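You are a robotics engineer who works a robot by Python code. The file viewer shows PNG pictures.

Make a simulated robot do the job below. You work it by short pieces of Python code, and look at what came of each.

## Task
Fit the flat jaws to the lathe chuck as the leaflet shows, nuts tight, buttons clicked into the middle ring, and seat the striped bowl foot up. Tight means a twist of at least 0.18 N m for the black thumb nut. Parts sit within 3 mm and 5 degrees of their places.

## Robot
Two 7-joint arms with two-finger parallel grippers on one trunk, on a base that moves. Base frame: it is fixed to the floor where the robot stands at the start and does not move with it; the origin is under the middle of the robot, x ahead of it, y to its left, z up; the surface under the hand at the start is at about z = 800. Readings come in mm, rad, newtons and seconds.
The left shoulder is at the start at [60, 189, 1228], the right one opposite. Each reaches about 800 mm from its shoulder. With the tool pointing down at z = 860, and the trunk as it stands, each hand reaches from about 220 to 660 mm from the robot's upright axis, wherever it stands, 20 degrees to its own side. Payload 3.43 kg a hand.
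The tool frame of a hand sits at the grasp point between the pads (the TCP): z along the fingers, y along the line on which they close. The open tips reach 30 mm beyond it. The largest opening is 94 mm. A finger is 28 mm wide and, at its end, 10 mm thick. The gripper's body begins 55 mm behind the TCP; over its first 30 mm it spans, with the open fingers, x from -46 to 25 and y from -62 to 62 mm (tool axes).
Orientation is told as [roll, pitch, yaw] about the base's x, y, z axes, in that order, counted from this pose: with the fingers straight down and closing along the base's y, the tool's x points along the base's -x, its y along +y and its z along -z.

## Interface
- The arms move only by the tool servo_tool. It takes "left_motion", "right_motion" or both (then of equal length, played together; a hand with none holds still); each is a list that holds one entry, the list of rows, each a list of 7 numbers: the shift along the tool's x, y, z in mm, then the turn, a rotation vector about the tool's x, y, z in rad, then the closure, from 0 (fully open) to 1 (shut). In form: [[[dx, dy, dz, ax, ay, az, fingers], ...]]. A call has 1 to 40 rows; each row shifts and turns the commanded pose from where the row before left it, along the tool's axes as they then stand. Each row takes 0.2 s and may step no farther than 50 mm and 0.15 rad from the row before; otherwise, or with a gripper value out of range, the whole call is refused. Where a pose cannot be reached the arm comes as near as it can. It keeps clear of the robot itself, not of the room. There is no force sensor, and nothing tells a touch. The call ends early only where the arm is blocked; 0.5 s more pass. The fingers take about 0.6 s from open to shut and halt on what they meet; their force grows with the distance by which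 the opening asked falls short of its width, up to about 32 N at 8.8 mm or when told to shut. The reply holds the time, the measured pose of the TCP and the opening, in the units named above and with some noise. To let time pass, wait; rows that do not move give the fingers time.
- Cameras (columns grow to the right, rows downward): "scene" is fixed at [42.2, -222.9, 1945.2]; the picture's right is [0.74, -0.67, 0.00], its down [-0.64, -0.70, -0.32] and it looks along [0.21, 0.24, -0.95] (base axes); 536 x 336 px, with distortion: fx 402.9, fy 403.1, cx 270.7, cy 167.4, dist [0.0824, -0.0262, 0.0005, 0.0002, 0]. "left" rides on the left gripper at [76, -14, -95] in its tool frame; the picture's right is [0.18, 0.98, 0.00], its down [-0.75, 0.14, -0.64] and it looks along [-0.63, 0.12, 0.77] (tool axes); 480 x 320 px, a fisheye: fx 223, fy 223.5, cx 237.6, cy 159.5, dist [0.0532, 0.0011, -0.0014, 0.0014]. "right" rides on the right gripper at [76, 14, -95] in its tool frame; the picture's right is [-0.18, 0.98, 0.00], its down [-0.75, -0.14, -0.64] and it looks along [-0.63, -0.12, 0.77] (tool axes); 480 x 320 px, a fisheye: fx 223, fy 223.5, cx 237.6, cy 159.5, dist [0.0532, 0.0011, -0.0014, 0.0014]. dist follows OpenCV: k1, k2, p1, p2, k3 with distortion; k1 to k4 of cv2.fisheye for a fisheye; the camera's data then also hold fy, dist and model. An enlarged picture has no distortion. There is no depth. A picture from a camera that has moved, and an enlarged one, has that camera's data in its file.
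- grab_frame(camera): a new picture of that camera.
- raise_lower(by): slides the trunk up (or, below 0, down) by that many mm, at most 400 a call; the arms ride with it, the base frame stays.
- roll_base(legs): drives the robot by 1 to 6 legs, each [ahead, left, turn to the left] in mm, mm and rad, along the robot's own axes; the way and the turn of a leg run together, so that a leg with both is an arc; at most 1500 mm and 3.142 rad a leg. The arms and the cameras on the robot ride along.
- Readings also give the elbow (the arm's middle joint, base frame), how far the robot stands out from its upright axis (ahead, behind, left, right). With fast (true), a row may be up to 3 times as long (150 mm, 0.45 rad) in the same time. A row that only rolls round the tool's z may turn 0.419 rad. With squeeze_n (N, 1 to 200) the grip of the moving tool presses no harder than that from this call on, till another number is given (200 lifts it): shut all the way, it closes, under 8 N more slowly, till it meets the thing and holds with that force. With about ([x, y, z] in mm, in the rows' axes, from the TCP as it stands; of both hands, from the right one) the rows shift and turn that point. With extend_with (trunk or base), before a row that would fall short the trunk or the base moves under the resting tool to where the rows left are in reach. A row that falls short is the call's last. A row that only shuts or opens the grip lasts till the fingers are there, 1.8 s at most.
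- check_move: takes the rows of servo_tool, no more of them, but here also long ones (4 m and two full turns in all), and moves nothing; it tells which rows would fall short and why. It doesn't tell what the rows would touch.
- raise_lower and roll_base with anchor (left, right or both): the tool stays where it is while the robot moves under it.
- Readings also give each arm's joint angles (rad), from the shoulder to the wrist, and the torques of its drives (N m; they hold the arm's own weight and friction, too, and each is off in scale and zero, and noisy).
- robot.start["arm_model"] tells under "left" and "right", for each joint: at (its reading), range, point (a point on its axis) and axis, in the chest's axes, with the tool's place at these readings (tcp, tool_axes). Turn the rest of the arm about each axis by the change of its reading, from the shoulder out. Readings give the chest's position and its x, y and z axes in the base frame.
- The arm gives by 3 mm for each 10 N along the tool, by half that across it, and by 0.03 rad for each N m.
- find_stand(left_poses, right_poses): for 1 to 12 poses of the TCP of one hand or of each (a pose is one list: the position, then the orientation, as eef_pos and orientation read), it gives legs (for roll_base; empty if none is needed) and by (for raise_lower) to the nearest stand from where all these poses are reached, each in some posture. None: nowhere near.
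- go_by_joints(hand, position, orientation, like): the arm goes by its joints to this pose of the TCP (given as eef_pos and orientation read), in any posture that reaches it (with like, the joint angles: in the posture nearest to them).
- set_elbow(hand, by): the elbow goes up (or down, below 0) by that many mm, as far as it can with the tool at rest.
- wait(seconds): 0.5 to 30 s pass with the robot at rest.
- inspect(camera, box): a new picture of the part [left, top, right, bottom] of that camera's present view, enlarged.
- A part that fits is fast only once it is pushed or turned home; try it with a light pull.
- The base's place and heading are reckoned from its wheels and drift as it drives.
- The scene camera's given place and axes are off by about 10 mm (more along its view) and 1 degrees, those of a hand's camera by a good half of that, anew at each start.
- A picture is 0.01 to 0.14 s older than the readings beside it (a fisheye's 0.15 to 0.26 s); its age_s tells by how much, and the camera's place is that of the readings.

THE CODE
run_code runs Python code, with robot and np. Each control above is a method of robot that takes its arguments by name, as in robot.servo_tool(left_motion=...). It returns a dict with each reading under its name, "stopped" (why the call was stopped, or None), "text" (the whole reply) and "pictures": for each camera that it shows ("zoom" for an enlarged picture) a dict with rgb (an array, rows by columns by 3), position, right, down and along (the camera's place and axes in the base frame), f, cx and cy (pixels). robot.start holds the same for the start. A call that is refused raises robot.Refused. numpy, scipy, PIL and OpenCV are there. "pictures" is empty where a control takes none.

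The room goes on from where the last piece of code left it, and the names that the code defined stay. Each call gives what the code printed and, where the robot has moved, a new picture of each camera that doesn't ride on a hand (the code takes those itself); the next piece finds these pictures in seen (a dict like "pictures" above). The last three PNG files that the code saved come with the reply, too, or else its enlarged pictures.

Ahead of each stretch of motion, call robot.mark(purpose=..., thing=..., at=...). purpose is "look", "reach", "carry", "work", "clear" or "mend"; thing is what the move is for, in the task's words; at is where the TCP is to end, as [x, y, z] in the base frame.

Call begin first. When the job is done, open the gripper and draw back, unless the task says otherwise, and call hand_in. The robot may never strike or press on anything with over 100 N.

Request:
begin()

```text
The code runs in /workdir/runs/start0.
time_s: 0.0
left_eef_pos: [389.8, 139.7, 1079.7]
left_orientation: [0.0, 0.003, 0.001]
left_finger_gap: 93.9
left_joint angles: [-0.15, 0.253, 0.339, 1.981, 0.0, 0.569, 0.15]
left_joint torques: [-0.45, -9.55, -7.95, -4.24, -0.1, 0.09, 0.02]
left_elbow: [215.8, 167.1, 1492.7]
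right_eef_pos: [311.4, -161.7, 1000.5]
right_orientation: [-0.002, 0.003, 0.001]
right_finger_gap: 94.2
right_joint angles: [-0.11, 0.269, 0.518, 2.215, 0.0, 0.14, 0.11]
right_joint torques: [0.73, -8.47, -6.43, -2.03, 0.04, 0.01, -0.03]
right_elbow: [236.3, -167.4, 1468.0]
trunk travel left (down, up): [-800.0, 190.0]
robot x, y, heading: [-2.3, 2.3, 0.0]
stands out: [437.0, 230.0, 263.0, 261.0]
chest position: [0.6, 0.4, 1227.8]
chest axes: [[1.0, 0.0, -0.0013], [0.0, 1.0, 0.0], [0.0013, 0.0, 1.0]]
at 0 s; pictures: scene
```

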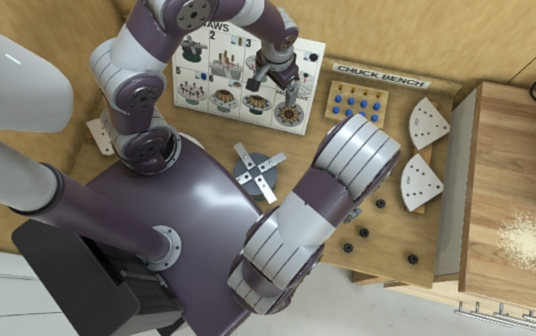

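```python
from PIL import Image
import numpy as np, cv2
def save(p,name):
    Image.fromarray(p['rgb'] if isinstance(p,dict) else p).save(name)
print(robot.start.keys())
print(robot.start['arm_model'])
r=robot.grab_frame(camera='left'); print(r.keys()); L0=r['pictures']['left']; print({k:v for k,v in L0.items() if k!='rgb'})
r=robot.grab_frame(camera='right'); R0=r['pictures']['right']
save(cv2.resize(L0['rgb'],None,fx=2,fy=2,interpolation=cv2.INTER_CUBIC),'l.png');save(cv2.resize(R0['rgb'],None,fx=2,fy=2,interpolation=cv2.INTER_CUBIC),'r.png')
r=robot.inspect(camera='scene',box=[160,10,340,140]); Z=r['pictures']['zoom']; save(Z,'z.png'); print(Z['rgb'].shape,{k:v for k,v in Z.items() if k!='rgb'})
```

```text
dict_keys(['stopped', 'text', 'time_s', 'left_eef_pos', 'left_orientation', 'left_finger_gap', 'left_joint angles', 'left_joint torques', 'left_elbow', 'right_eef_pos', 'right_orientation', 'right_finger_gap', 'right_joint angles', 'right_joint torques', 'right_elbow', 'trunk travel left (down, up)', 'robot x, y, heading', 'stands out', 'chest position', 'chest axes', 'pictures', 'arm_model'])
{'left': {'at': [-0.14957, 0.25237, 0.33894, 1.98043, 0.0, 0.56968, 0.14957], 'range': [[-2.25147, 2.25147], [-0.31416, 2.70526], [-0.45379, 1.65806], [0.03491, 2.56563], [-2.86234, 2.86234], [-2.00713, 0.95993], [-3.00197, 3.00197]], 'point': [[58.6, 188.9, -99.5], [58.4, 188.9, 0.5], [97.4, 183.0, 154.3], [213.3, 165.5, 266.9], [288.4, 154.2, 212.8], [386.7, 139.4, 58.1], [386.8, 139.4, -11.9]], 'axis': [[-0.0013, 0.0, 1.0], [0.149, 0.9888, 0.0001], [0.149, 0.9888, 0.0001], [0.149, 0.9888, 0.0001], [-0.5346, 0.0804, 0.8413], [0.1491, 0.9888, 0.0002], [-0.0015, 0.0001, 1.0]], 'slides': [False, False, False, False, False, False, False], 'tcp': [387.0, 139.4, -146.9], 'tool_axes':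 [[-1.0, 0.0001, -0.0015], [0.0001, 1.0, -0.0001], [0.0015, -0.0001, -1.0]]}, 'right': {'at': [-0.11048, 0.26808, 0.51871, 2.21517, -0.00035, 0.13963, 0.11065], 'range': [[-2.25147, 2.25147], [-0.31416, 2.70526], [-0.45379, 1.65806], [0.03491, 2.56563], [-2.86234, 2.86234], [-2.00713, 0.95993], [-3.00197, 3.00197]], 'point': [[58.6, -188.8, -99.5], [58.4, -188.8, 0.5], [100.0, -184.1, 153.6], [236.0, -169.1, 241.4], [282.2, -163.9, 160.5], [307.9, -161.1, -21.6], [308.0, -161.1, -91.6]], 'axis': [[0.0013, 0.0, -1.0], [-0.1102, 0.9939, -0.0002], [-0.1102, 0.9939, -0.0002], [-0.1102, 0.9939, -0.0002], [0.1398, 0.0153, -0.9901], [-0.1105, 0.9939, -0.0002], [0.0015, -0.0001, -1.0]], 'slides': [False, False, False, False, False, False, False], 'tcp': [308.2, -161.1, -226.6], 'tool_axes': [[-1.0, -0.0002, -0.0015], [-0.0002, 1.0, -0.0001], [0.0015, -0.0001, -1.0]]}}
dict_keys(['stopped', 'text', 'taken', 'pictures'])
{'position': array([ 312.3,  125.6, 1174. ]), 'right': array([-1.846e-01,  9.828e-01,  7.000e-04]), 'down': array([0.7533, 0.1411, 0.6424]), 'along': array([ 0.6312,  0.1192, -0.7664]), 'f': 223.0, 'cx': 237.6, 'cy': 159.5, 'fy': 223.5, 'dist': array([ 0.0532,  0.0011, -0.0014,  0.0014]), 'model': 'fisheye', 'age_s': 0.199}
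(332, 536, 3) {'position': array([  42.2, -222.9, 1945.2]), 'right': array([ 0.74  , -0.6726,  0.    ]), 'down': array([-0.6376, -0.7015, -0.3184]), 'along': array([ 0.2142,  0.2356, -0.948 ]), 'f': 1042.2, 'cx': 320.8, 'cy': 402.2, 'age_s': 0.04}
at 0 s; pictures: l.png, r.png, z.png
```

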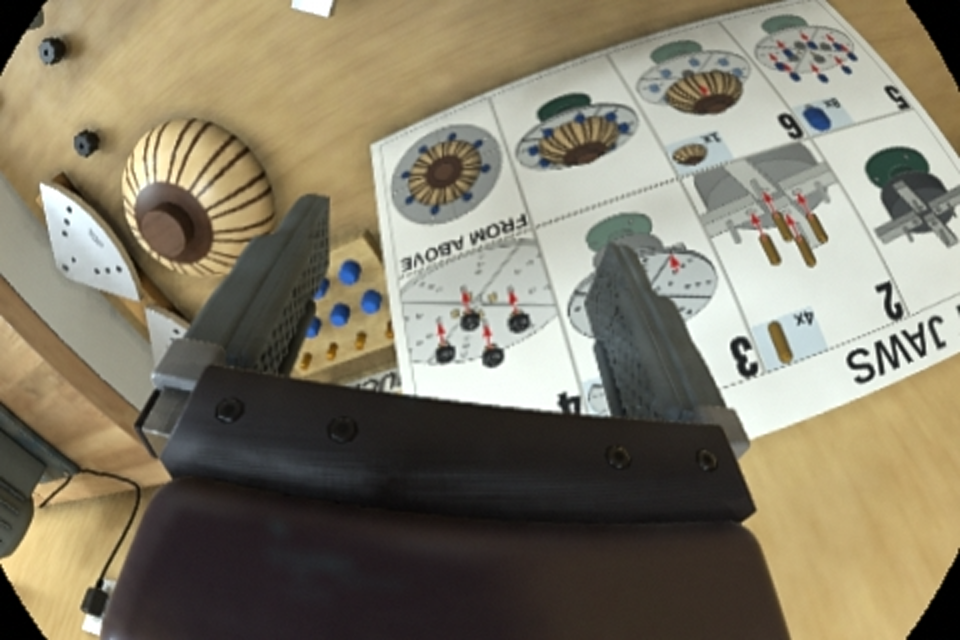

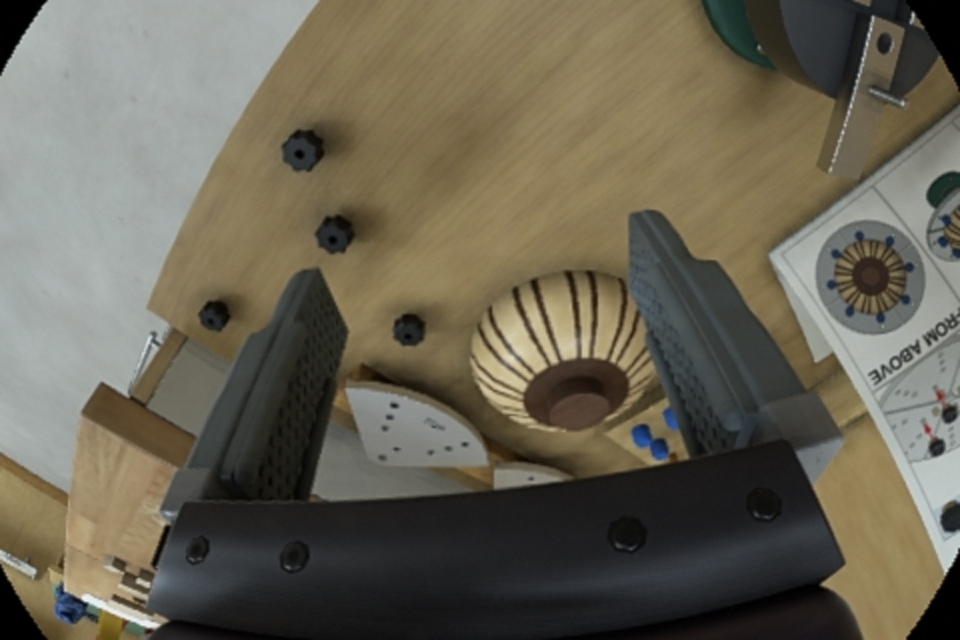

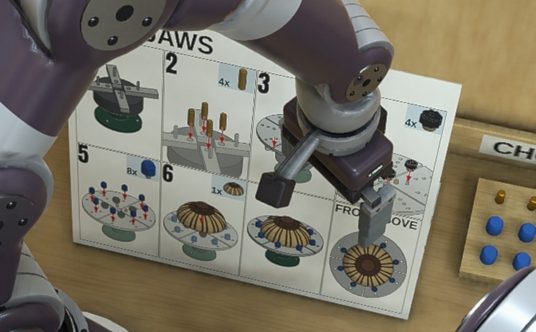

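```python
def zoom(cam,box):
    return robot.inspect(camera=cam,box=[int(b) for b in box])['pictures']['zoom']
def tile(ims,cols):
    ims=[i['rgb'] if isinstance(i,dict) else i for i in ims]
    h=max(i.shape[0] for i in ims); w=max(i.shape[1] for i in ims)
    rows=(len(ims)+cols-1)//cols
    o=np.zeros((rows*h,cols*w,3),np.uint8)
    for k,i in enumerate(ims):
        o[(k//cols)*h:(k//cols)*h+i.shape[0],(k%cols)*w:(k%cols)*w+i.shape[1]]=i
    return o
def rot180(z): return np.ascontiguousarray((z['rgb'] if isinstance(z,dict) else z)[::-1,::-1])
a=[zoom('left',b) for b in ([410,50,480,140],[335,65,425,195],[270,90,370,210],[190,100,300,210])]
print([x['rgb'].shape for x in a])
save(tile([rot180(x) for x in a],2),'a.png')
b=[zoom('left',b) for b in ([360,0,450,70],[300,10,390,85],[245,30,335,105],[180,45,270,125])]
save(tile([rot180(x) for x in b],2),'b.png')
c=[zoom('scene',b) for b in ([170,18,240,70],[170,60,240,112],[225,70,315,137],[265,40,335,95])]
save(tile(c,2),'c.png')
```

```text
[(480, 480, 3), (480, 480, 3), (480, 480, 3), (480, 480, 3)]
at 0 s; pictures: a.png, b.png, c.png
```

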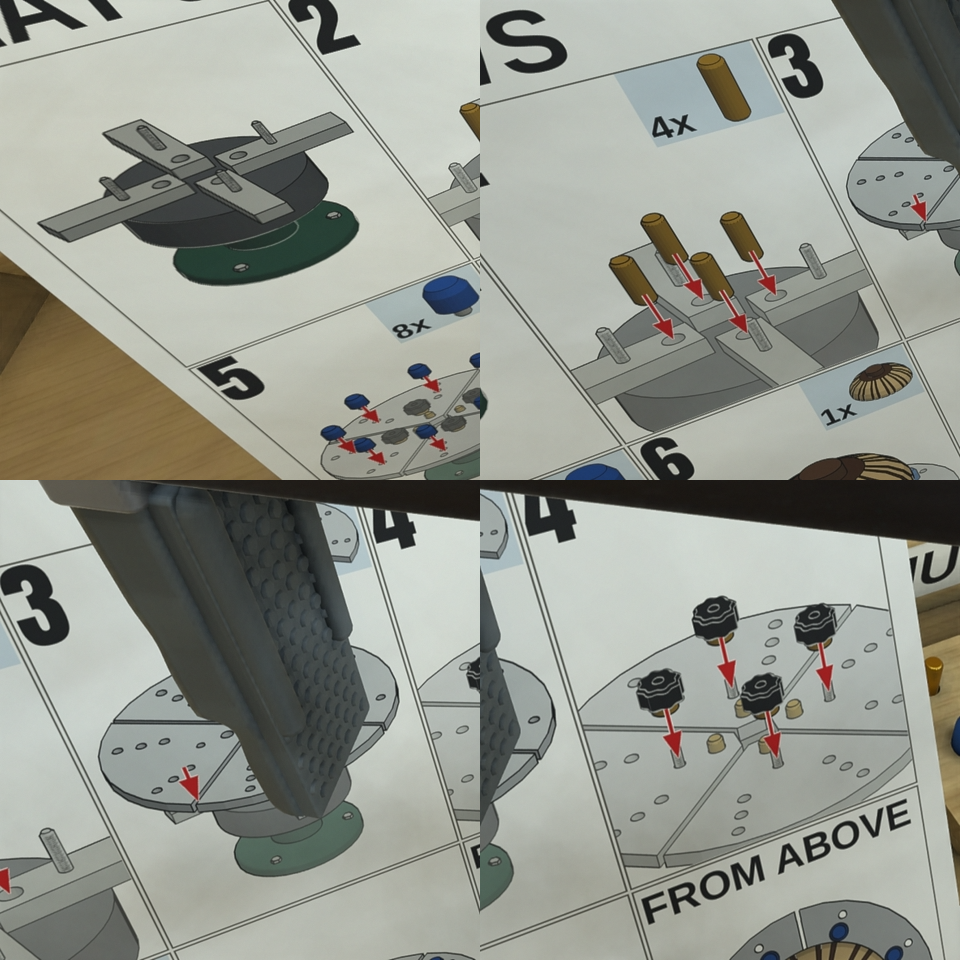

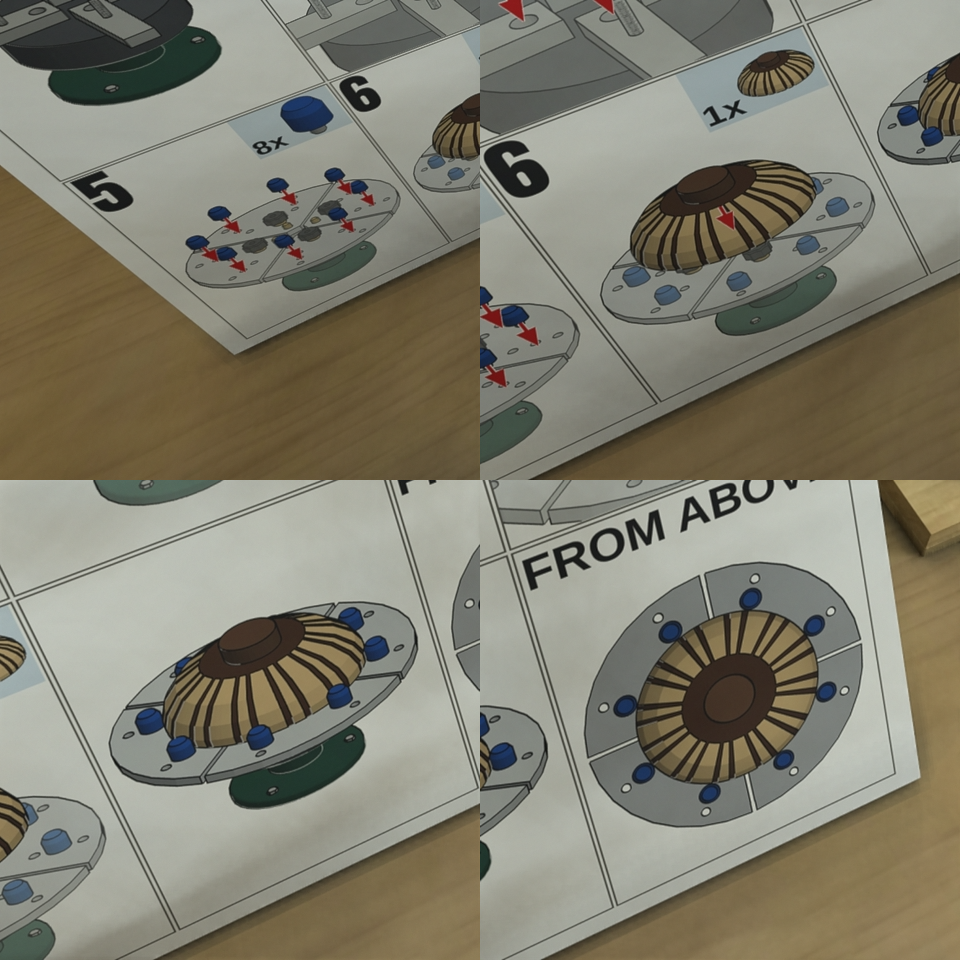

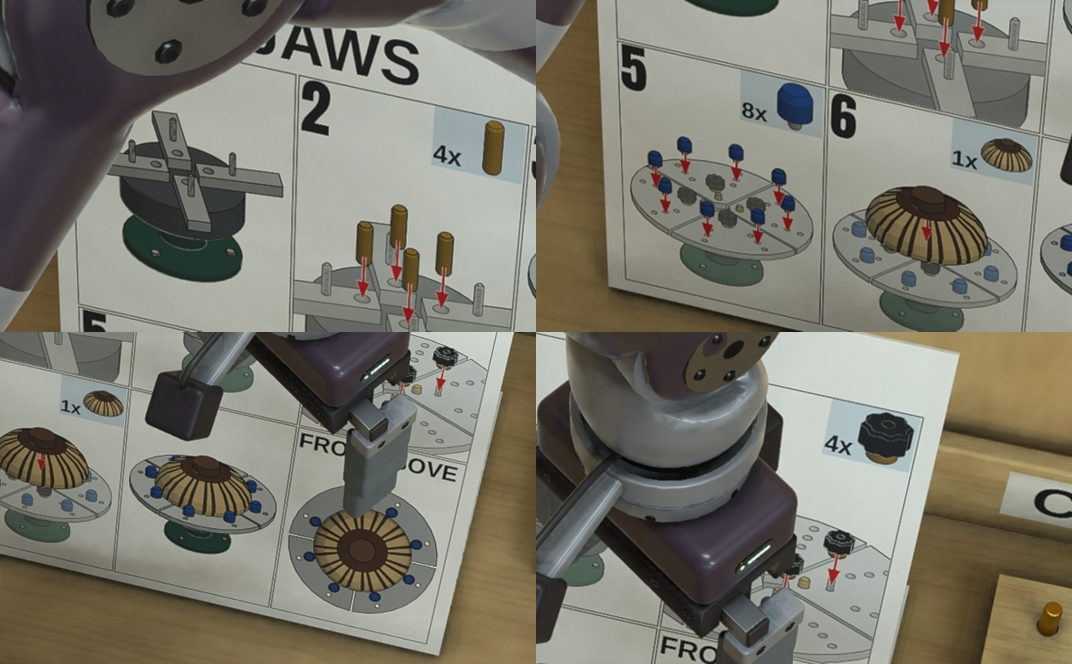

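```python
S={}
S['chuck']=zoom('scene',[215,135,305,215])
S['rack']=zoom('scene',[315,70,400,135])
S['jr']=zoom('scene',[385,85,465,220])
S['jl']=zoom('scene',[65,90,155,170])
S['nuts']=zoom('scene',[330,190,430,275])
S['jl2']=zoom('scene',[130,100,230,170])
save(tile([S[k] for k in ('chuck','rack','jr','jl','nuts','jl2')],2),'a.png')
print({k:v['rgb'].shape for k,v in S.items()})
b=[zoom('right',b) for b in ([390,0,480,95],[160,170,260,250],[225,120,340,230],[125,50,195,140])]
save(tile(b,2),'b.png')
c=[zoom('left',b) for b in ([130,105,205,195],[10,70,100,180],[50,45,150,150],[120,0,200,40])]
save(tile(c,2),'c.png')
```

```text
{'chuck': (332, 536, 3), 'rack': (332, 536, 3), 'jr': (332, 536, 3), 'jl': (332, 536, 3), 'nuts': (332, 536, 3), 'jl2': (332, 536, 3)}
at 0 s; pictures: a.png, b.png, c.png
```

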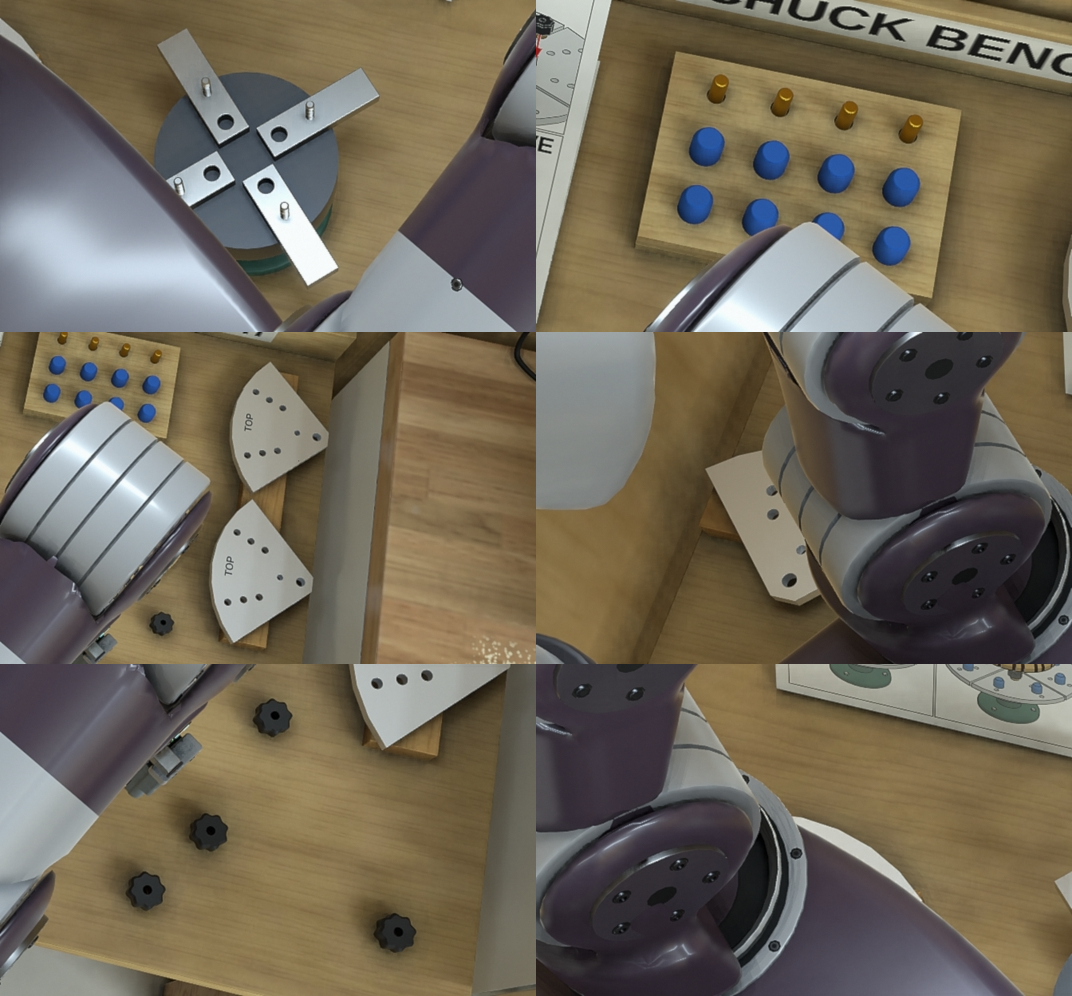

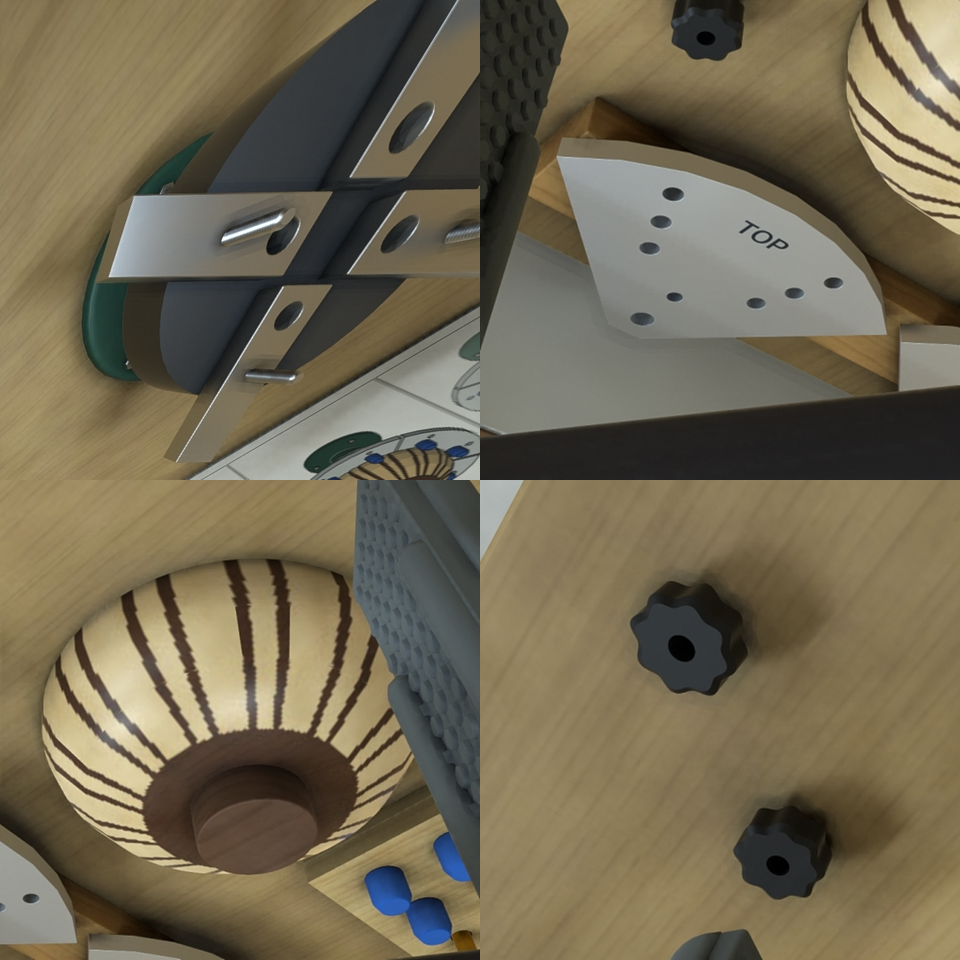

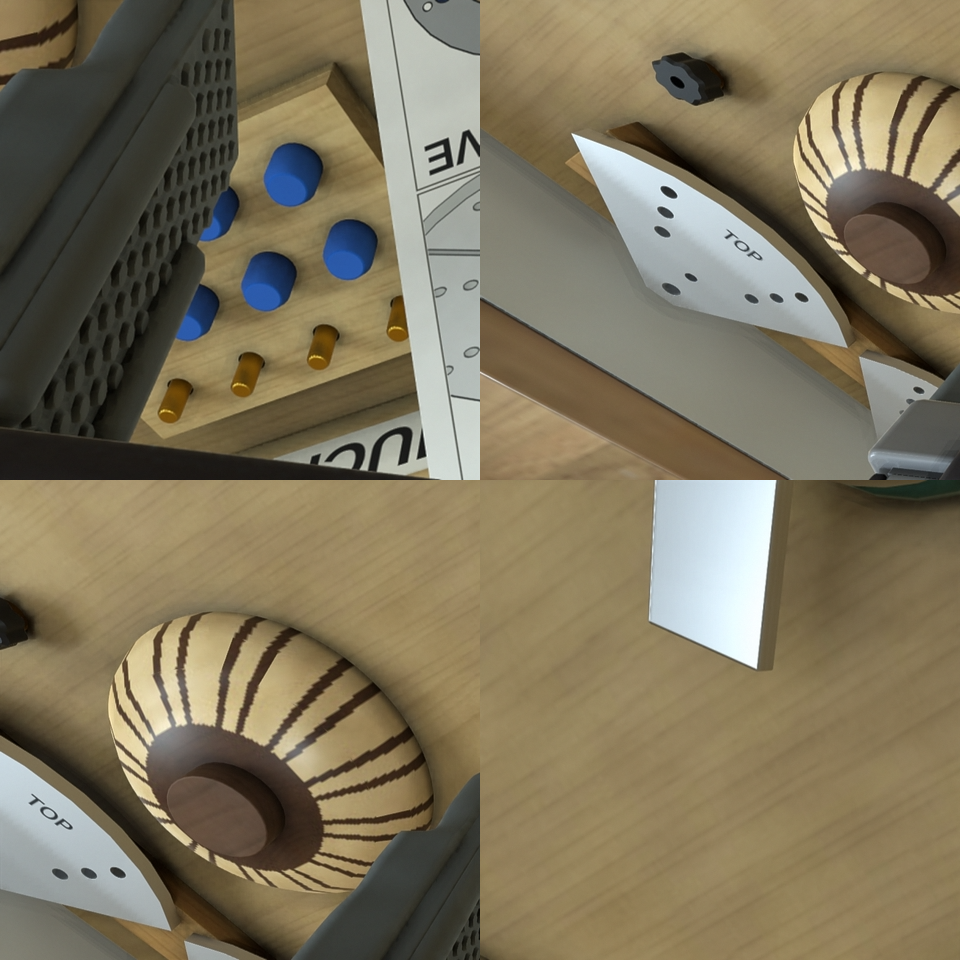

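```python
from scipy.spatial.transform import Rotation as Rot
from scipy.optimize import least_squares
np.set_printoptions(precision=2,suppress=True,linewidth=160)
def camR(p): return np.array([p['right'],p['down'],p['along']]).T
def ray(p,u,v):
    f=p['f']; fy=p.get('fy',f)
    K=np.array([[f,0,p['cx']],[0,fy,p['cy']],[0,0,1.]])
    pt=np.array([[[u,v]]],float)
    if p.get('model')=='fisheye':
        x,y=cv2.fisheye.undistortPoints(pt,K,np.array(p['dist'],float))[0,0]
    elif 'dist' in p:
        x,y=cv2.undistortPoints(pt,K,np.array(p['dist'],float))[0,0]
    else: x,y=(u-p['cx'])/f,(v-p['cy'])/fy
    d=camR(p)@np.array([x,y,1.]); return np.array(p['position'],float),d/np.linalg.norm(d)
def onz(p,u,v,z):
    o,d=ray(p,u,v); return o+d*(z-o[2])/d[2]
def proj(p,X):
    X=np.atleast_2d(np.array(X,float))
    c=(X-p['position'])@np.linalg.inv(camR(p)).T
    f=p['f']; fy=p.get('fy',f)
    K=np.array([[f,0,p['cx']],[0,fy,p['cy']],[0,0,1.]])
    if p.get('model')=='fisheye':
        r=np.hypot(c[:,0],c[:,1]); th=np.arctan2(r,c[:,2]); k=p['dist']
        thd=th*(1+k[0]*th**2+k[1]*th**4+k[2]*th**6+k[3]*th**8)
        s=thd/np.maximum(r,1e-9)
        return np.stack([f*c[:,0]*s+p['cx'],fy*c[:,1]*s+p['cy']],1)
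    elif 'dist' in p:
        return cv2.projectPoints(c,np.zeros(3),np.zeros(3),K,np.array(p['dist'],float))[0][:,0]
    return np.stack([f*c[:,0]/c[:,2]+p['cx'],fy*c[:,1]/c[:,2]+p['cy']],1)
def tri(obs):
    A=np.zeros((3,3));b=np.zeros(3);rs=[ray(*o) for o in obs]
    for o,d in rs:
        M=np.eye(3)-np.outer(d,d);A+=M;b+=M@o
    X=np.linalg.solve(A,b)
    return X,np.array([np.linalg.norm(np.cross(X-o,d)) for o,d in rs])
bR=b; cL=c
S0=robot.start['pictures']['scene']
print('nut1',tri([(S['nuts'],147,890-664),(bR[3],681-480,648-480)]))
print('nut2',tri([(S['nuts'],210,831-664),(bR[3],777-480,865-480)]))
print('nut3',tri([(S['nuts'],275,716-664),(bR[1],706-480,38),(cL[1],677-480,82)]))
print('nut4',tri([(S['nuts'],398,932-664),(R0,213/2,316/2)]))
print('jawR1 pin hole',tri([(S['jr'],300,582-332),(bR[1],642-480,319),(cL[1],671-480,288)]))
print('jawR1 stud hole',tri([(S['jr'],280,577-332),(bR[1],675-480,297),(cL[1],691-480,277)]))
print('jawR1 corner',tri([(S['jr'],233,642-332),(bR[1],558-480,156),(cL[1],572-480,133)]))
print('jawR1 corner',tri([(S['jr'],252,499-332),(bR[1],886-480,334),(cL[1],839-480,346)]))
print('bowl top',tri([(bR[2],256,836-480),(cL[2],219,816-480)]))
print('holes')
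for a_,b_ in [((266,185),(283,235)),((279,134),(289,315)),((226,122),(400,234)),((212,173),(412,128))]:
    print(tri([(S['chuck'],*a_),(bR[0],*b_)]))
print('studs',tri([(S['chuck'],285,206),(bR[0],288,215)]),tri([(S['chuck'],310,104),(bR[0],297,377)]))
print('slide end',tri([(S['chuck'],337,268),(bR[0],109,277),(cL[3],758-480,668-480)]),tri([(S['chuck'],309,284),(bR[0],135,196),(cL[3],650-480,621-480)]))
print('pins',[tri([(S['rack'],a_[0]-536,a_[1]),(cL[0],*b_)]) for a_,b_ in [((721,80),(397,333)),((785,93),(319,361)),((850,106),(242,388)),((914,120),(168,414))]])
print('button',tri([(S['rack'],697-536,198),(cL[0],288,183)]))
for n,uv in dict(tl=(130,20),backr=(462,85),frontr=(432,288),front=(325,263),jl=(95,135),leafbl=(173,105),leafbr=(305,136)).items(): print(n,onz(S0,*uv,800))
```

```text
nut1 (array([ 290.65, -257.76,  856.63]), array([1., 1.]))
nut2 (array([ 350.81, -259.01,  855.05]), array([0.2, 0.2]))
nut3 (array([ 455.35, -236.22,  829.55]), array([2.91, 6.49, 4.03]))
nut4 (array([ 399.44, -393.52,  842.12]), array([0.06, 0.06]))
jawR1 pin hole (array([ 601.68, -307.43,  841.57]), array([1.44, 7.13, 6.08]))
jawR1 stud hole (array([ 589.27, -288.35,  841.1 ]), array([1.36, 6.77, 5.69]))
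jawR1 corner (array([ 493.13, -303.62,  840.3 ]), array([2.46, 7.32, 5.46]))
jawR1 corner (array([ 633.52, -203.72,  844.6 ]), array([1.55, 4.07, 4.51]))
bowl top (array([ 515.97, -113.06,  877.51]), array([4.33, 4.33]))
holes
(array([228.8 ,  28.84, 905.91]), array([2.84, 2.84]))
(array([258.92,  49.9 , 905.47]), array([2.22, 2.22]))
(array([238.03,  78.74, 907.02]), array([2.64, 2.64]))
(array([207.98,  57.88, 907.61]), array([2.9, 2.9]))
studs (array([224.26,   4.47, 930.83]), array([2.51, 2.51])) (array([282.71,  45.91, 928.67]), array([1.93, 1.93]))
slide end (array([270.15,   0.25, 796.4 ]), array([31.08, 50.08, 71.28])) (array([248.2 , -12.86, 848.65]), array([33.49, 54.32, 85.01]))
pins [(array([626.41,  98.58, 842.97]), array([3.84, 3.84])), (array([649.53,  67.1 , 841.49]), array([3.61, 3.61])), (array([672.2 ,  34.82, 841.15]), array([3.63, 3.63])), (array([693.55,   2.6 , 841.79]), array([3.35, 3.35]))]
button (array([559.72,  53.86, 842.68]), array([3.33, 3.33]))
tl [302.42 763.9  800.  ]
backr [ 931.75 -141.14  800.  ]
frontr [ 391.65 -480.88  800.  ]
front [ 224.72 -245.06  800.  ]
jl [-23.99 497.4  800.  ]
leafbl [212.87 421.19 800.  ]
leafbr [447.51  66.11 800.  ]
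at 0 s; pictures: none, as the robot has not moved
```

```python
a=[zoom('scene',b_) for b_ in ([390,92,462,152],[385,150,457,220],[80,112,125,160],[160,120,215,155])]
save(tile(a,2),'a.png')
b=[zoom('right',b_) for b_ in ([160,172,205,217],[215,205,275,255],[235,215,295,255],[60,140,125,205])]
save(tile(b,2),'b.png')
c=[zoom('left',b_) for b_ in ([12,78,50,116],[55,130,105,185],[50,140,100,200],[10,10,60,90])]
save(tile(c,2),'c.png')
JA,JB,JC=a,b,c
```

```text
at 0 s; pictures: a.png, b.png, c.png
```

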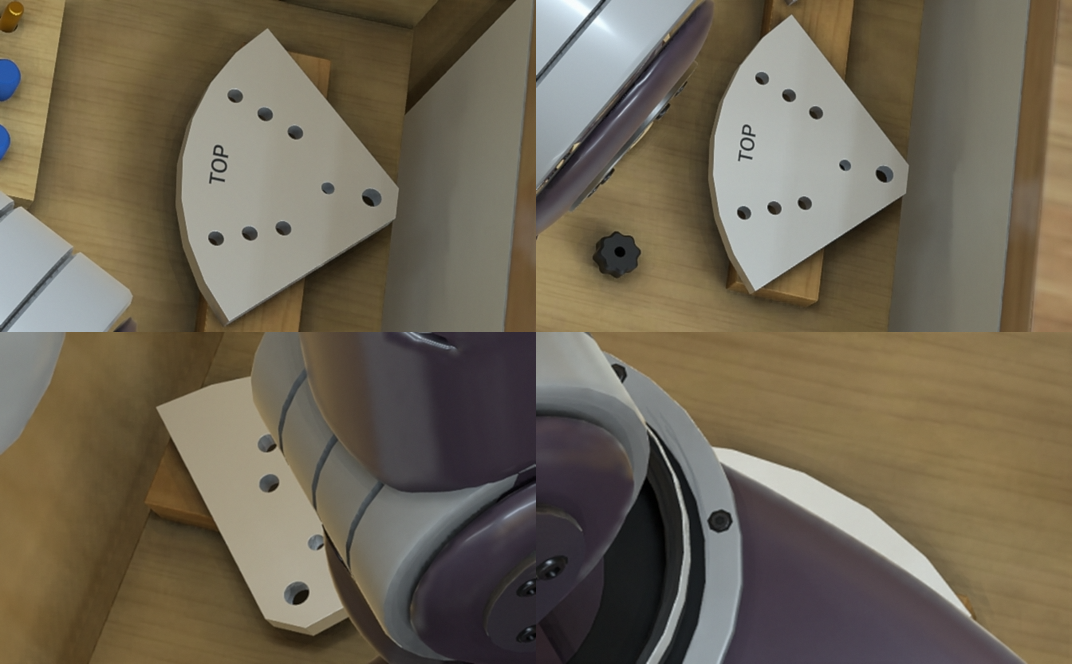

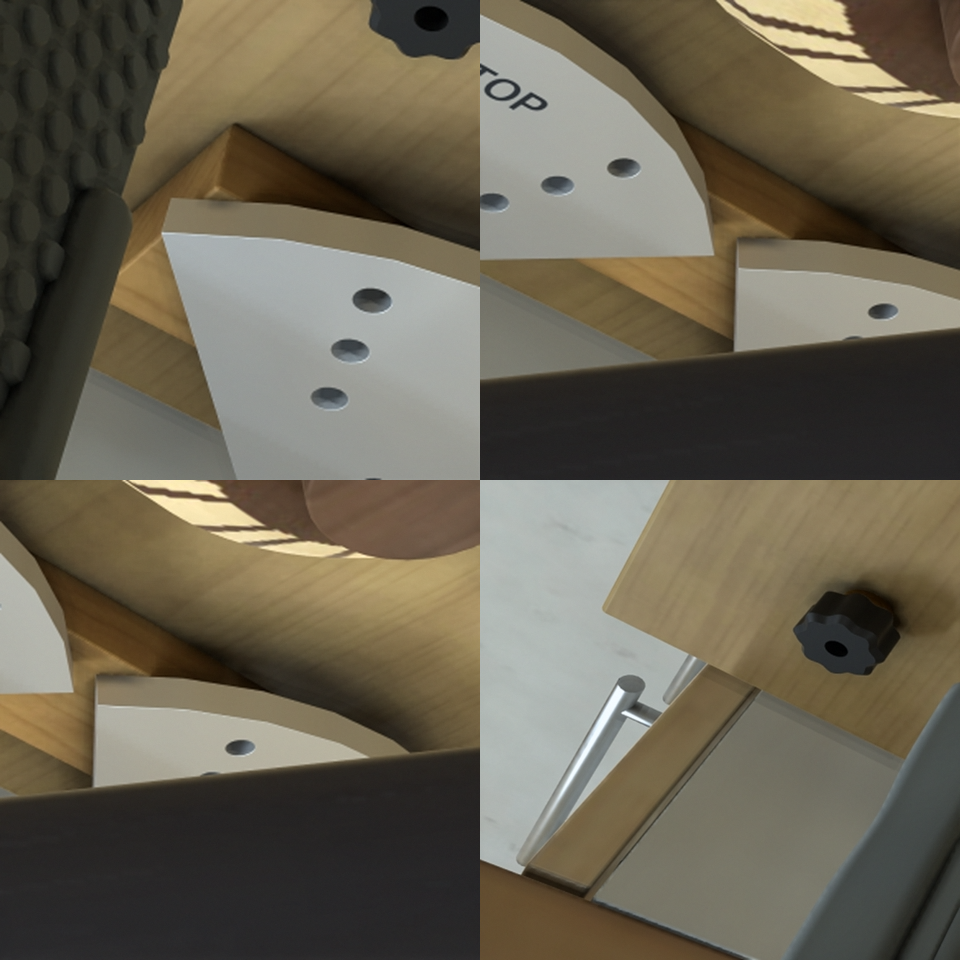

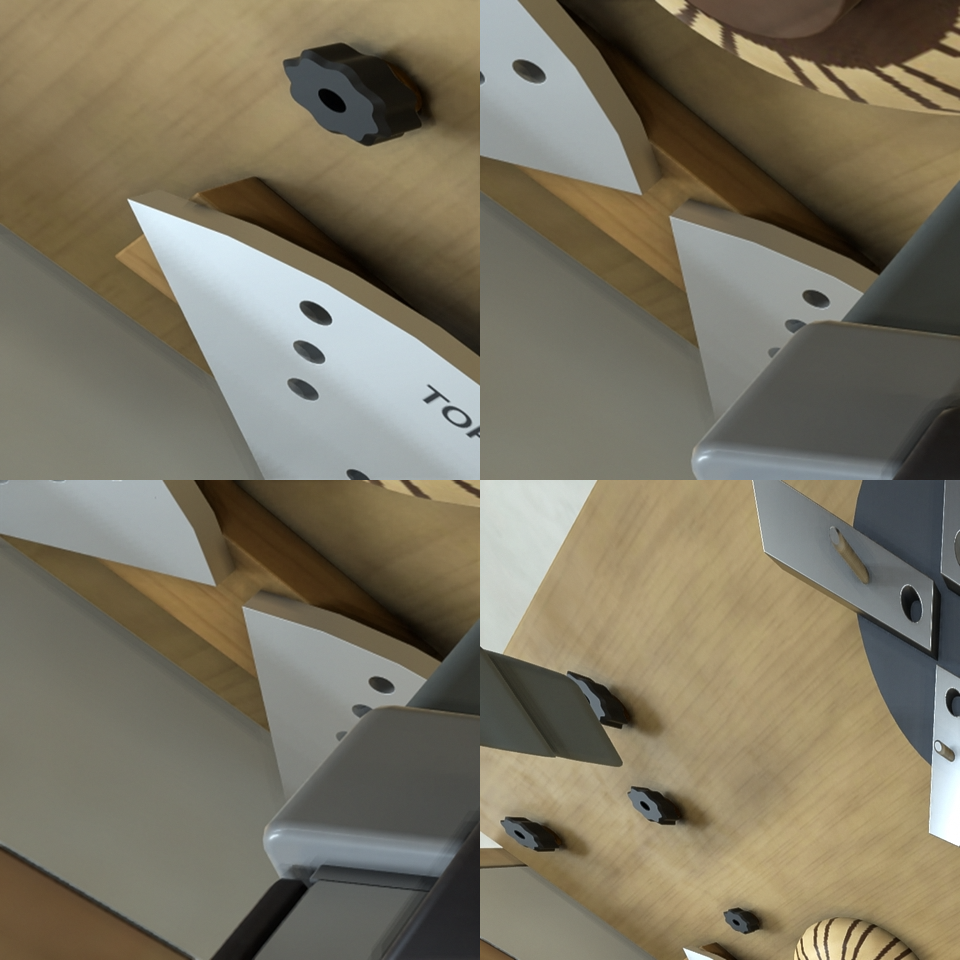

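```python
ps=[robot.grab_frame(camera='right')['pictures']['right'] for i in range(6)]
print(np.array([np.r_[p['position'],p['along']*1000,p['right']*1000] for p in ps]))
print(robot.grab_frame(camera='right')['text'], robot.grab_frame(camera='right')['taken'])
W=[zoom('left',[0,0,120,100]),zoom('left',[100,0,220,50]),zoom('left',[380,0,480,100]),zoom('left',[220,0,380,50])]
save(tile(W,2),'a.png')
W2=[zoom('right',[380,0,480,100]),zoom('right',[420,0,480,40]),zoom('right',[370,80,480,200]),zoom('right',[0,0,150,150])]
save(tile(W2,2),'b.png')
save(cv2.resize(S0['rgb'],None,fx=2.5,fy=2.5,interpolation=cv2.INTER_CUBIC),'c.png')
```

```text
[[ 233.7 -145.3 1094.9  630.8 -118.  -767.   183.4  983.    -0.4]
 [ 233.7 -145.3 1094.9  630.8 -118.  -767.   183.4  983.    -0.4]
 [ 233.7 -145.3 1094.9  630.8 -118.  -767.   183.4  983.    -0.4]
 [ 233.7 -145.3 1094.9  630.8 -118.  -767.   183.4  983.    -0.4]
 [ 233.7 -145.3 1094.9  630.8 -118.  -767.   183.4  983.    -0.4]
 [ 233.7 -145.3 1094.9  630.8 -118.  -767.   183.4  983.    -0.4]]
taken
at 0 s; pictures: a.png, b.png, c.png
```

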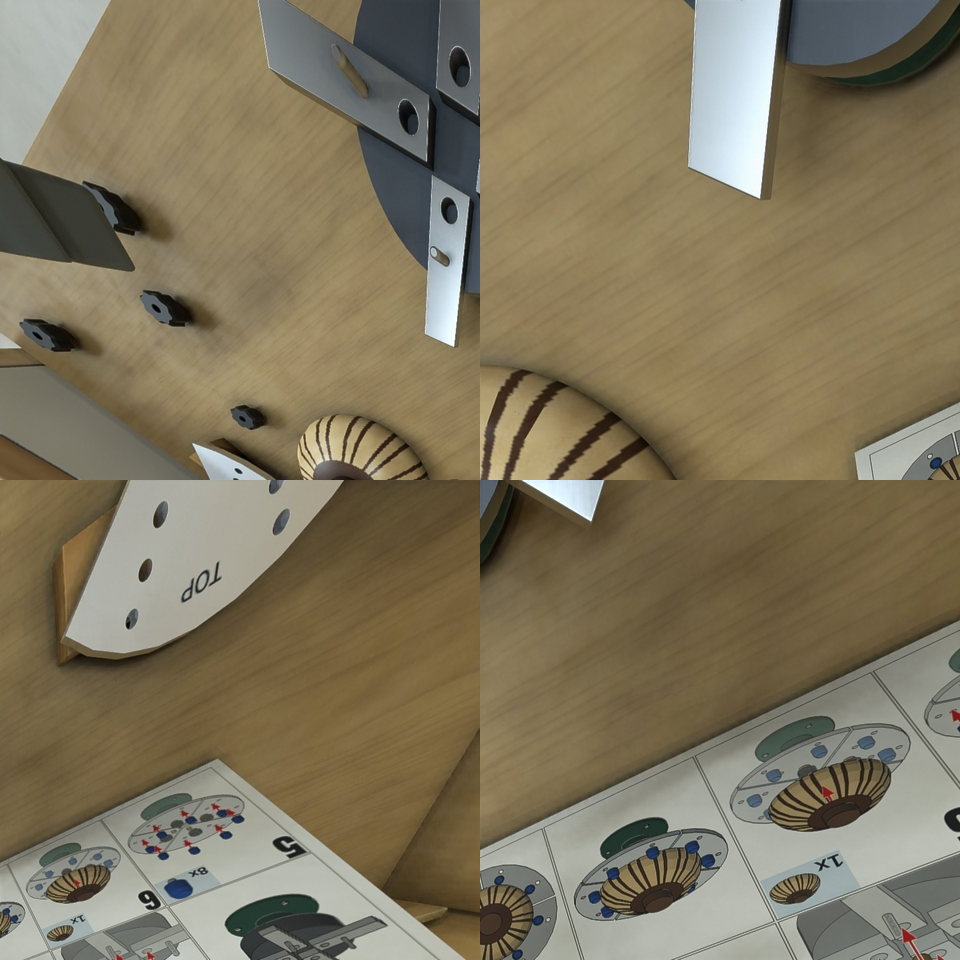

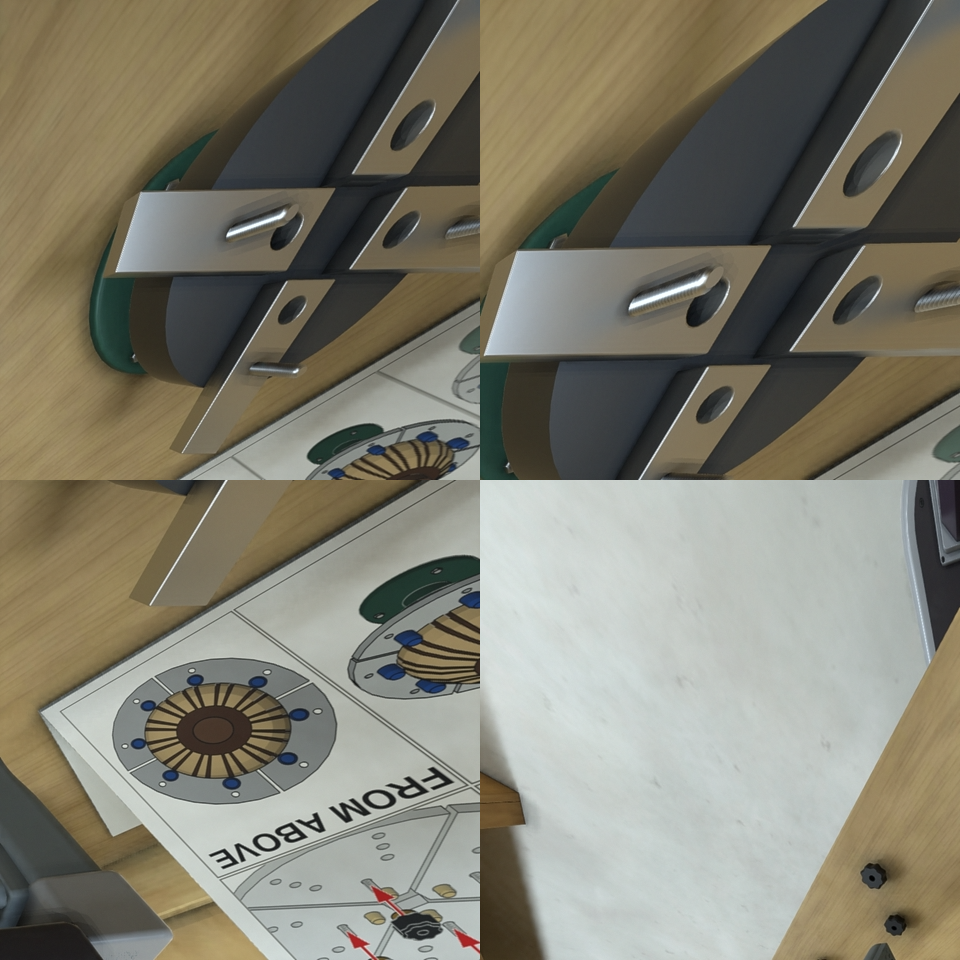

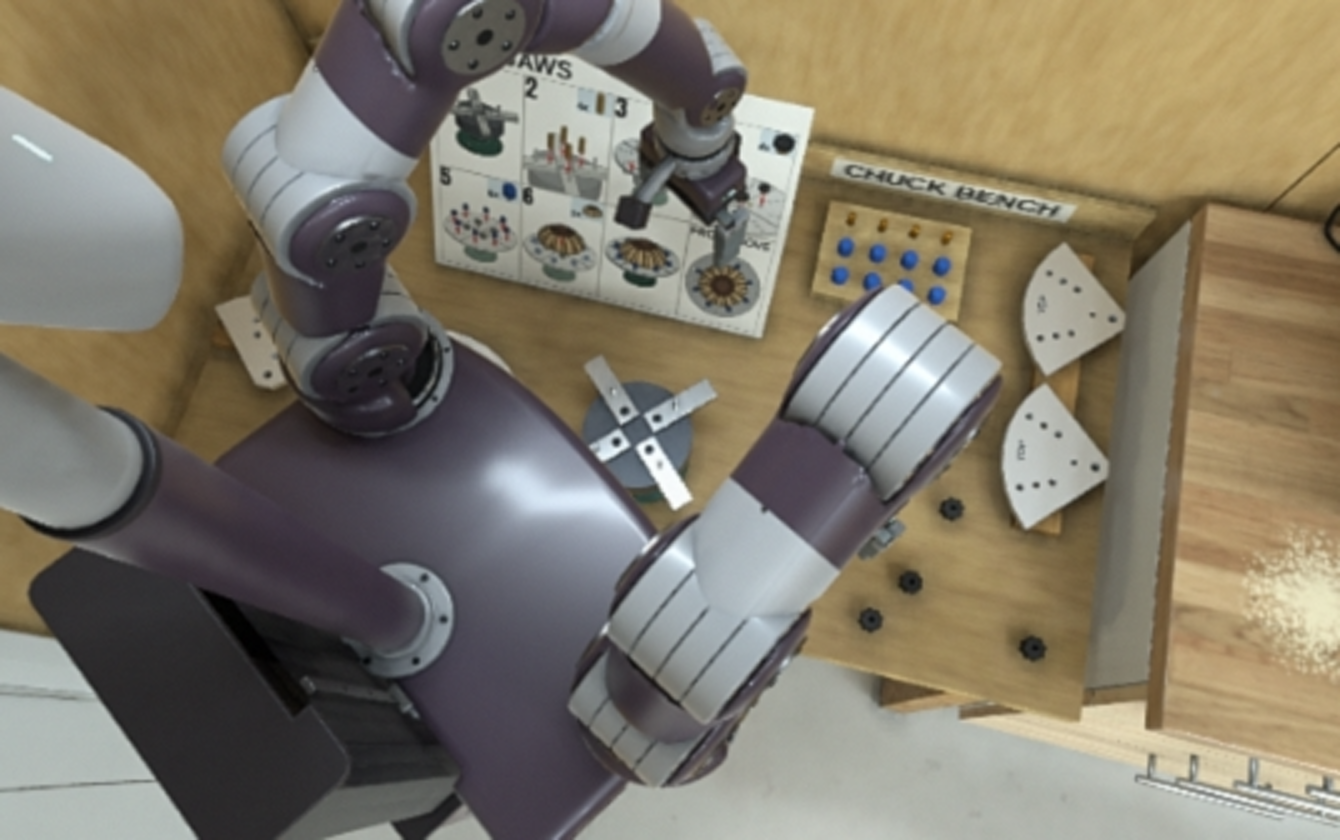

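```python
R0t=np.diag([-1.,1,-1])
def o2R(o): return Rot.from_euler('xyz',o).as_matrix()@R0t
def R2o(R): return Rot.from_matrix(R@R0t).as_euler('xyz')
ST=robot.start
def pose(h,st=None):
    st=st or ST
    return np.array(st[h+'_eef_pos'],float),o2R(st[h+'_orientation'])
CAL={'scene':np.zeros(6),'left':np.zeros(6),'right':np.zeros(6)}
def tag(p,cam,st=None):
    p['cam']=cam
    if cam!='scene': p['tp'],p['tR']=pose(cam,st); p['t']=(st or ST)['time_s']
    return p
def zoom(cam,box):
    return tag(robot.inspect(camera=cam,box=[int(round(b)) for b in box])['pictures']['zoom'],cam)
def grab(cam):
    return tag(robot.grab_frame(camera=cam)['pictures'][cam],cam)
def cor(p,c=None):
    c=CAL[p['cam']] if c is None else c
    q=dict(p)
    if p['cam']=='scene':
        D=Rot.from_rotvec(c[3:]).as_matrix(); q['position']=p['position']+c[:3]
    else:
        D=p['tR']@Rot.from_rotvec(c[3:]).as_matrix()@p['tR'].T; q['position']=p['position']+p['tR']@c[:3]
    for k in('right','down','along'): q[k]=D@p[k]
    return q
for p in list(S.values())+JA+[S0]: tag(p,'scene')
for p in bR+JB+W2+[R0]: tag(p,'right')
for p in cL+JC+W+[L0]: tag(p,'left')
O={}
def add(n,p,u,v): O.setdefault(n,[]).append((p,u,v))
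add('nut1',S['nuts'],147,890-664);add('nut1',bR[3],681-480,648-480)
add('nut2',S['nuts'],210,831-664);add('nut2',bR[3],777-480,865-480);add('nut2',JC[3],520-480,835-480)
add('nut3',JA[1],620-536,252);add('nut3',JB[0],431,18);add('nut3',JC[0],332,100)
add('nut4',S['nuts'],398,932-664);add('nut4',JB[3],836-480,649-480)
add('R1pin',JA[1],884-536,174);add('R1pin',bR[1],642-480,319);add('R1pin',cL[1],671-480,288)
add('R1stud',JA[1],845-536,165);add('R1stud',bR[1],675-480,297);add('R1stud',cL[1],691-480,277)
add('R1c1',JA[1],754-536,292);add('R1c1',JB[0],162,233);add('R1c1',JC[0],128,200)
add('R1c2',JA[1],792-536,15);add('R1c2',JB[1],714-480,255);add('R1c2',JC[1],642-480,194)
add('R1c1b',JB[0],171,198);add('R1c1b',JC[0],159,190)
add('R2c1',JA[0],228,323);add('R2c1',JB[1],738-480,268);add('R2c1',JC[1],670-480,217)
add('R2c1b',JB[1],737-480,238);add('R2c1b',JC[1],688-480,199)
for n,s_,r_,l_ in [('R1h1',(744,213),(372,300),(316,313)),('R1h2',(774,208),(350,351),(309,352)),('R1h3',(805,203),(329,398),(303,389))]:
    add(n,JA[1],s_[0]-536,s_[1]);add(n,JB[0],*r_);add(n,JC[0],*l_)
add('R1h4',JA[1],762-536,78);add('R1h4',JB[1],624-480,168);add('R1h4',JC[1],529-480,71)
add('R2h1',JA[0],216,238);add('R2h1',JB[1],883-480,311);add('R2h1',JC[1],816-480,298)
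add('batt_bot',JB[0],232,124);add('batt_bot',JC[0],257,177)
add('batt_top',JB[0],218,190);add('batt_top',JC[0],196,194)
add('batt_top2',JC[0],116,256);add('batt_top2',JA[1],818-536,298)
add('hB',S['chuck'],266,185);add('hB',W2[1],708-480,303);add('hB',W[0],408,117)
add('hA',S['chuck'],279,134);add('hA',W2[1],714-480,405);add('hA',W[0],449,210)
add('hD',S['chuck'],226,122);add('hD',W2[1],857-480,300)
add('hC',S['chuck'],212,173);add('hC',W2[1],872-480,164);add('hC',W[0],459,66)
add('sAend1',S['chuck'],379,97);add('sAend1',W[1],688-480,167);add('sAend1',W2[2],150,605-480)
add('sAend2',S['chuck'],361,68);add('sAend2',W[1],761-480,198);add('sAend2',W2[2],206,605-480)
add('sBend2',S['chuck'],338,267);add('sBend2',W[0],268,67);add('sBend2',W2[0],116,272)
add('sDend',S['chuck'],186,29);add('sDend',W[3],592-480,521-480)
add('tabcorner',JB[3],603-480,608-480);add('tabcorner',S0,1080/2.5-0.3,718/2.5-0.3)
for i,(a_,b_) in enumerate([((721,80),(397,333)),((785,93),(319,361)),((850,106),(242,388)),((914,120),(168,414))]):
    add('pin%d'%i,S['rack'],a_[0]-536,a_[1]);add('pin%d'%i,cL[0],*b_)
add('bowltop',bR[2],256,836-480);add('bowltop',cL[2],219,816-480)
add('leafbl',W[2],219,760-480);add('leafbl',S0,437/2.5-.3,264/2.5-.3)
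add('leafbr',W[1],855-480,451);add('leafbr',S0,761/2.5-.3,337/2.5-.3);add('leafbr',W2[2],41,712-480)
def BA(O,cams=('scene','left','right'),extra=None,verbose=True):
    names=list(O)
    X0=np.array([tri([(cor(p),u,v) for p,u,v in O[n]])[0] for n in names])
    sig={'scene':np.r_[8,8,12,[.012]*3],'left':np.r_[[3.5]*3,[.007]*3],'right':np.r_[[3.5]*3,[.007]*3]}
    nc=len(cams)*6
    def res(x):
        C=dict(CAL); r=[]
        for i,c in enumerate(cams): C[c]=x[6*i:6*i+6]*sig[c]; r+=list(x[6*i:6*i+6])
        X=x[nc:].reshape(-1,3); cache={}
        for n,Xn in zip(names,X):
            for p,u,v in O[n]:
                if id(p) not in cache: cache[id(p)]=cor(p,C[p['cam']])
                r+=list((proj(cache[id(p)],Xn)[0]-[u,v])/1.0)
        if extra: r+=list(extra(dict(zip(names,X))))
        return np.array(r)
    s=least_squares(res,np.r_[np.concatenate([CAL[c]/sig[c] for c in cams]),X0.ravel()],loss='soft_l1',f_scale=1.5)
    C={c:s.x[6*i:6*i+6]*sig[c] for i,c in enumerate(cams)}
    P=dict(zip(names,s.x[nc:].reshape(-1,3)))
    if verbose:
        for c in C: print(c,C[c][:3],np.degrees(C[c][3:]))
        k=nc
        for n in names:
            m=len(O[n]);print(n,P[n],np.abs(s.fun[k:k+2*m]).max().round(1));k+=2*m
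    return C,P
def ex(P):
    r=[]
    for g in (['hA','hB','hC','hD','sAend1','sAend2','sBend2','sDend'],['nut1','nut2','nut3','nut4'],['R1pin','R1stud','R1c1','R1c2','R2c1','R1h1','R1h2','R1h3','R1h4','R2h1'],['pin0','pin1','pin2','pin3'],['batt_bot','tabcorner']):
        z=np.array([P[n][2] for n in g]); r+=list((z-z.mean())/0.5)
    return r
C,P=BA(O,extra=ex)
```

```text
scene [3.04 6.23 2.23] [-0.76  0.12  0.44]
left [ 2.51 -0.87 -7.3 ] [-0.06 -0.05 -0.08]
right [-1.8  -0.19  8.4 ] [-0.48 -0.08  0.35]
nut1 [ 297.6  -265.1   828.65] 0.4
nut2 [ 360.3  -266.04  828.91] 123.5
nut3 [ 455.32 -239.05  828.49] 0.4
nut4 [ 407.37 -401.87  828.73] 0.3
R1pin [ 604.61 -311.6   837.93] 0.6
R1stud [ 591.46 -292.19  837.85] 0.2
R1c1 [ 494.62 -307.69  837.65] 1.7
R1c2 [ 639.6  -206.64  837.81] 0.5
R1c1b [ 494.55 -307.96  828.04] 0.2
R2c1 [ 647.47 -201.18  837.73] 2.5
R2c1b [ 647.74 -201.25  828.55] 0.5
R1h1 [ 524.4  -271.66  837.6 ] 0.3
R1h2 [ 540.03 -281.68  837.84] 0.1
R1h3 [ 555.81 -291.87  837.73] 0.4
R1h4 [ 595.26 -222.17  837.85] 0.1
R2h1 [ 677.38 -164.92  837.89] 0.3
batt_bot [ 494.76 -298.51  807.61] 0.4
batt_top [ 493.76 -297.08  828.33] 0.2
batt_top2 [ 521.56 -336.83  827.56] 2.1
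hB [229.98  23.54 904.99] 0.6
hA [259.51  43.94 904.73] 0.5
hD [238.87  73.47 904.83] 0.4
hC [209.28  52.96 904.88] 0.5
sAend1 [326.73  20.23 904.75] 1.5
sAend2 [330.76  42.83 904.67] 0.8
sBend2 [228.62 -47.85 904.87] 0.3
sDend [262.64 141.03 904.68] 0.8
tabcorner [ 391.08 -485.98  807.66] 1.6
pin0 [624.91  95.92 845.4 ] 0.3
pin1 [647.31  64.48 845.28] 0.3
pin2 [669.94  32.23 845.27] 0.8
pin3 [691.94   0.03 845.45] 0.8
bowltop [ 515.06 -115.53  876.91] 0.5
leafbl [210.7  403.52 811.1 ] 1.1
leafbr [440.34  60.13 812.51] 0.8
at 0 s; pictures: none, as the robot has not moved
```

```python
O['nut2']=O['nut2'][:2]
G=[]
for cam,bx in [('left',[0,0,60,60]),('left',[-40,-20,60,80]),('left',[440,0,480,40]),('left',[400,0,480,80]),('left',[0,0,30,100])]:
    try:
        z=zoom(cam,bx); G.append(z); print(bx,z['f'],z['cx'],z['cy'],z['along'])
    except Exception as e: print(bx,e)
save(tile(G,2),'a.png')
G2=[zoom('right',[70,120,200,270]),zoom('right',[300,90,440,260]),zoom('left',[60,85,190,230]),zoom('left',[270,110,390,260])]
save(tile(G2,2),'b.png')
G3=[zoom('scene',[235,30,315,112]),zoom('scene',[335,195,375,235]),zoom('scene',[80,10,200,130]),zoom('scene',[280,20,480,110])]
save(tile(G3,2),'c.png')
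```

```text
[0, 0, 60, 60] 307.9 660.0 660.0 [ 0.63  0.12 -0.77]
[-40, -20, 60, 80] -40 is not a number from 0 to 480
[440, 0, 480, 40] 354.2 -279.7 759.3 [ 0.63  0.12 -0.77]
[400, 0, 480, 80] 281.3 -123.5 603.1 [ 0.63  0.12 -0.77]
[0, 0, 30, 100] 269.8 578.3 578.3 [ 0.63  0.12 -0.77]
at 0 s; pictures: a.png, b.png, c.png
```

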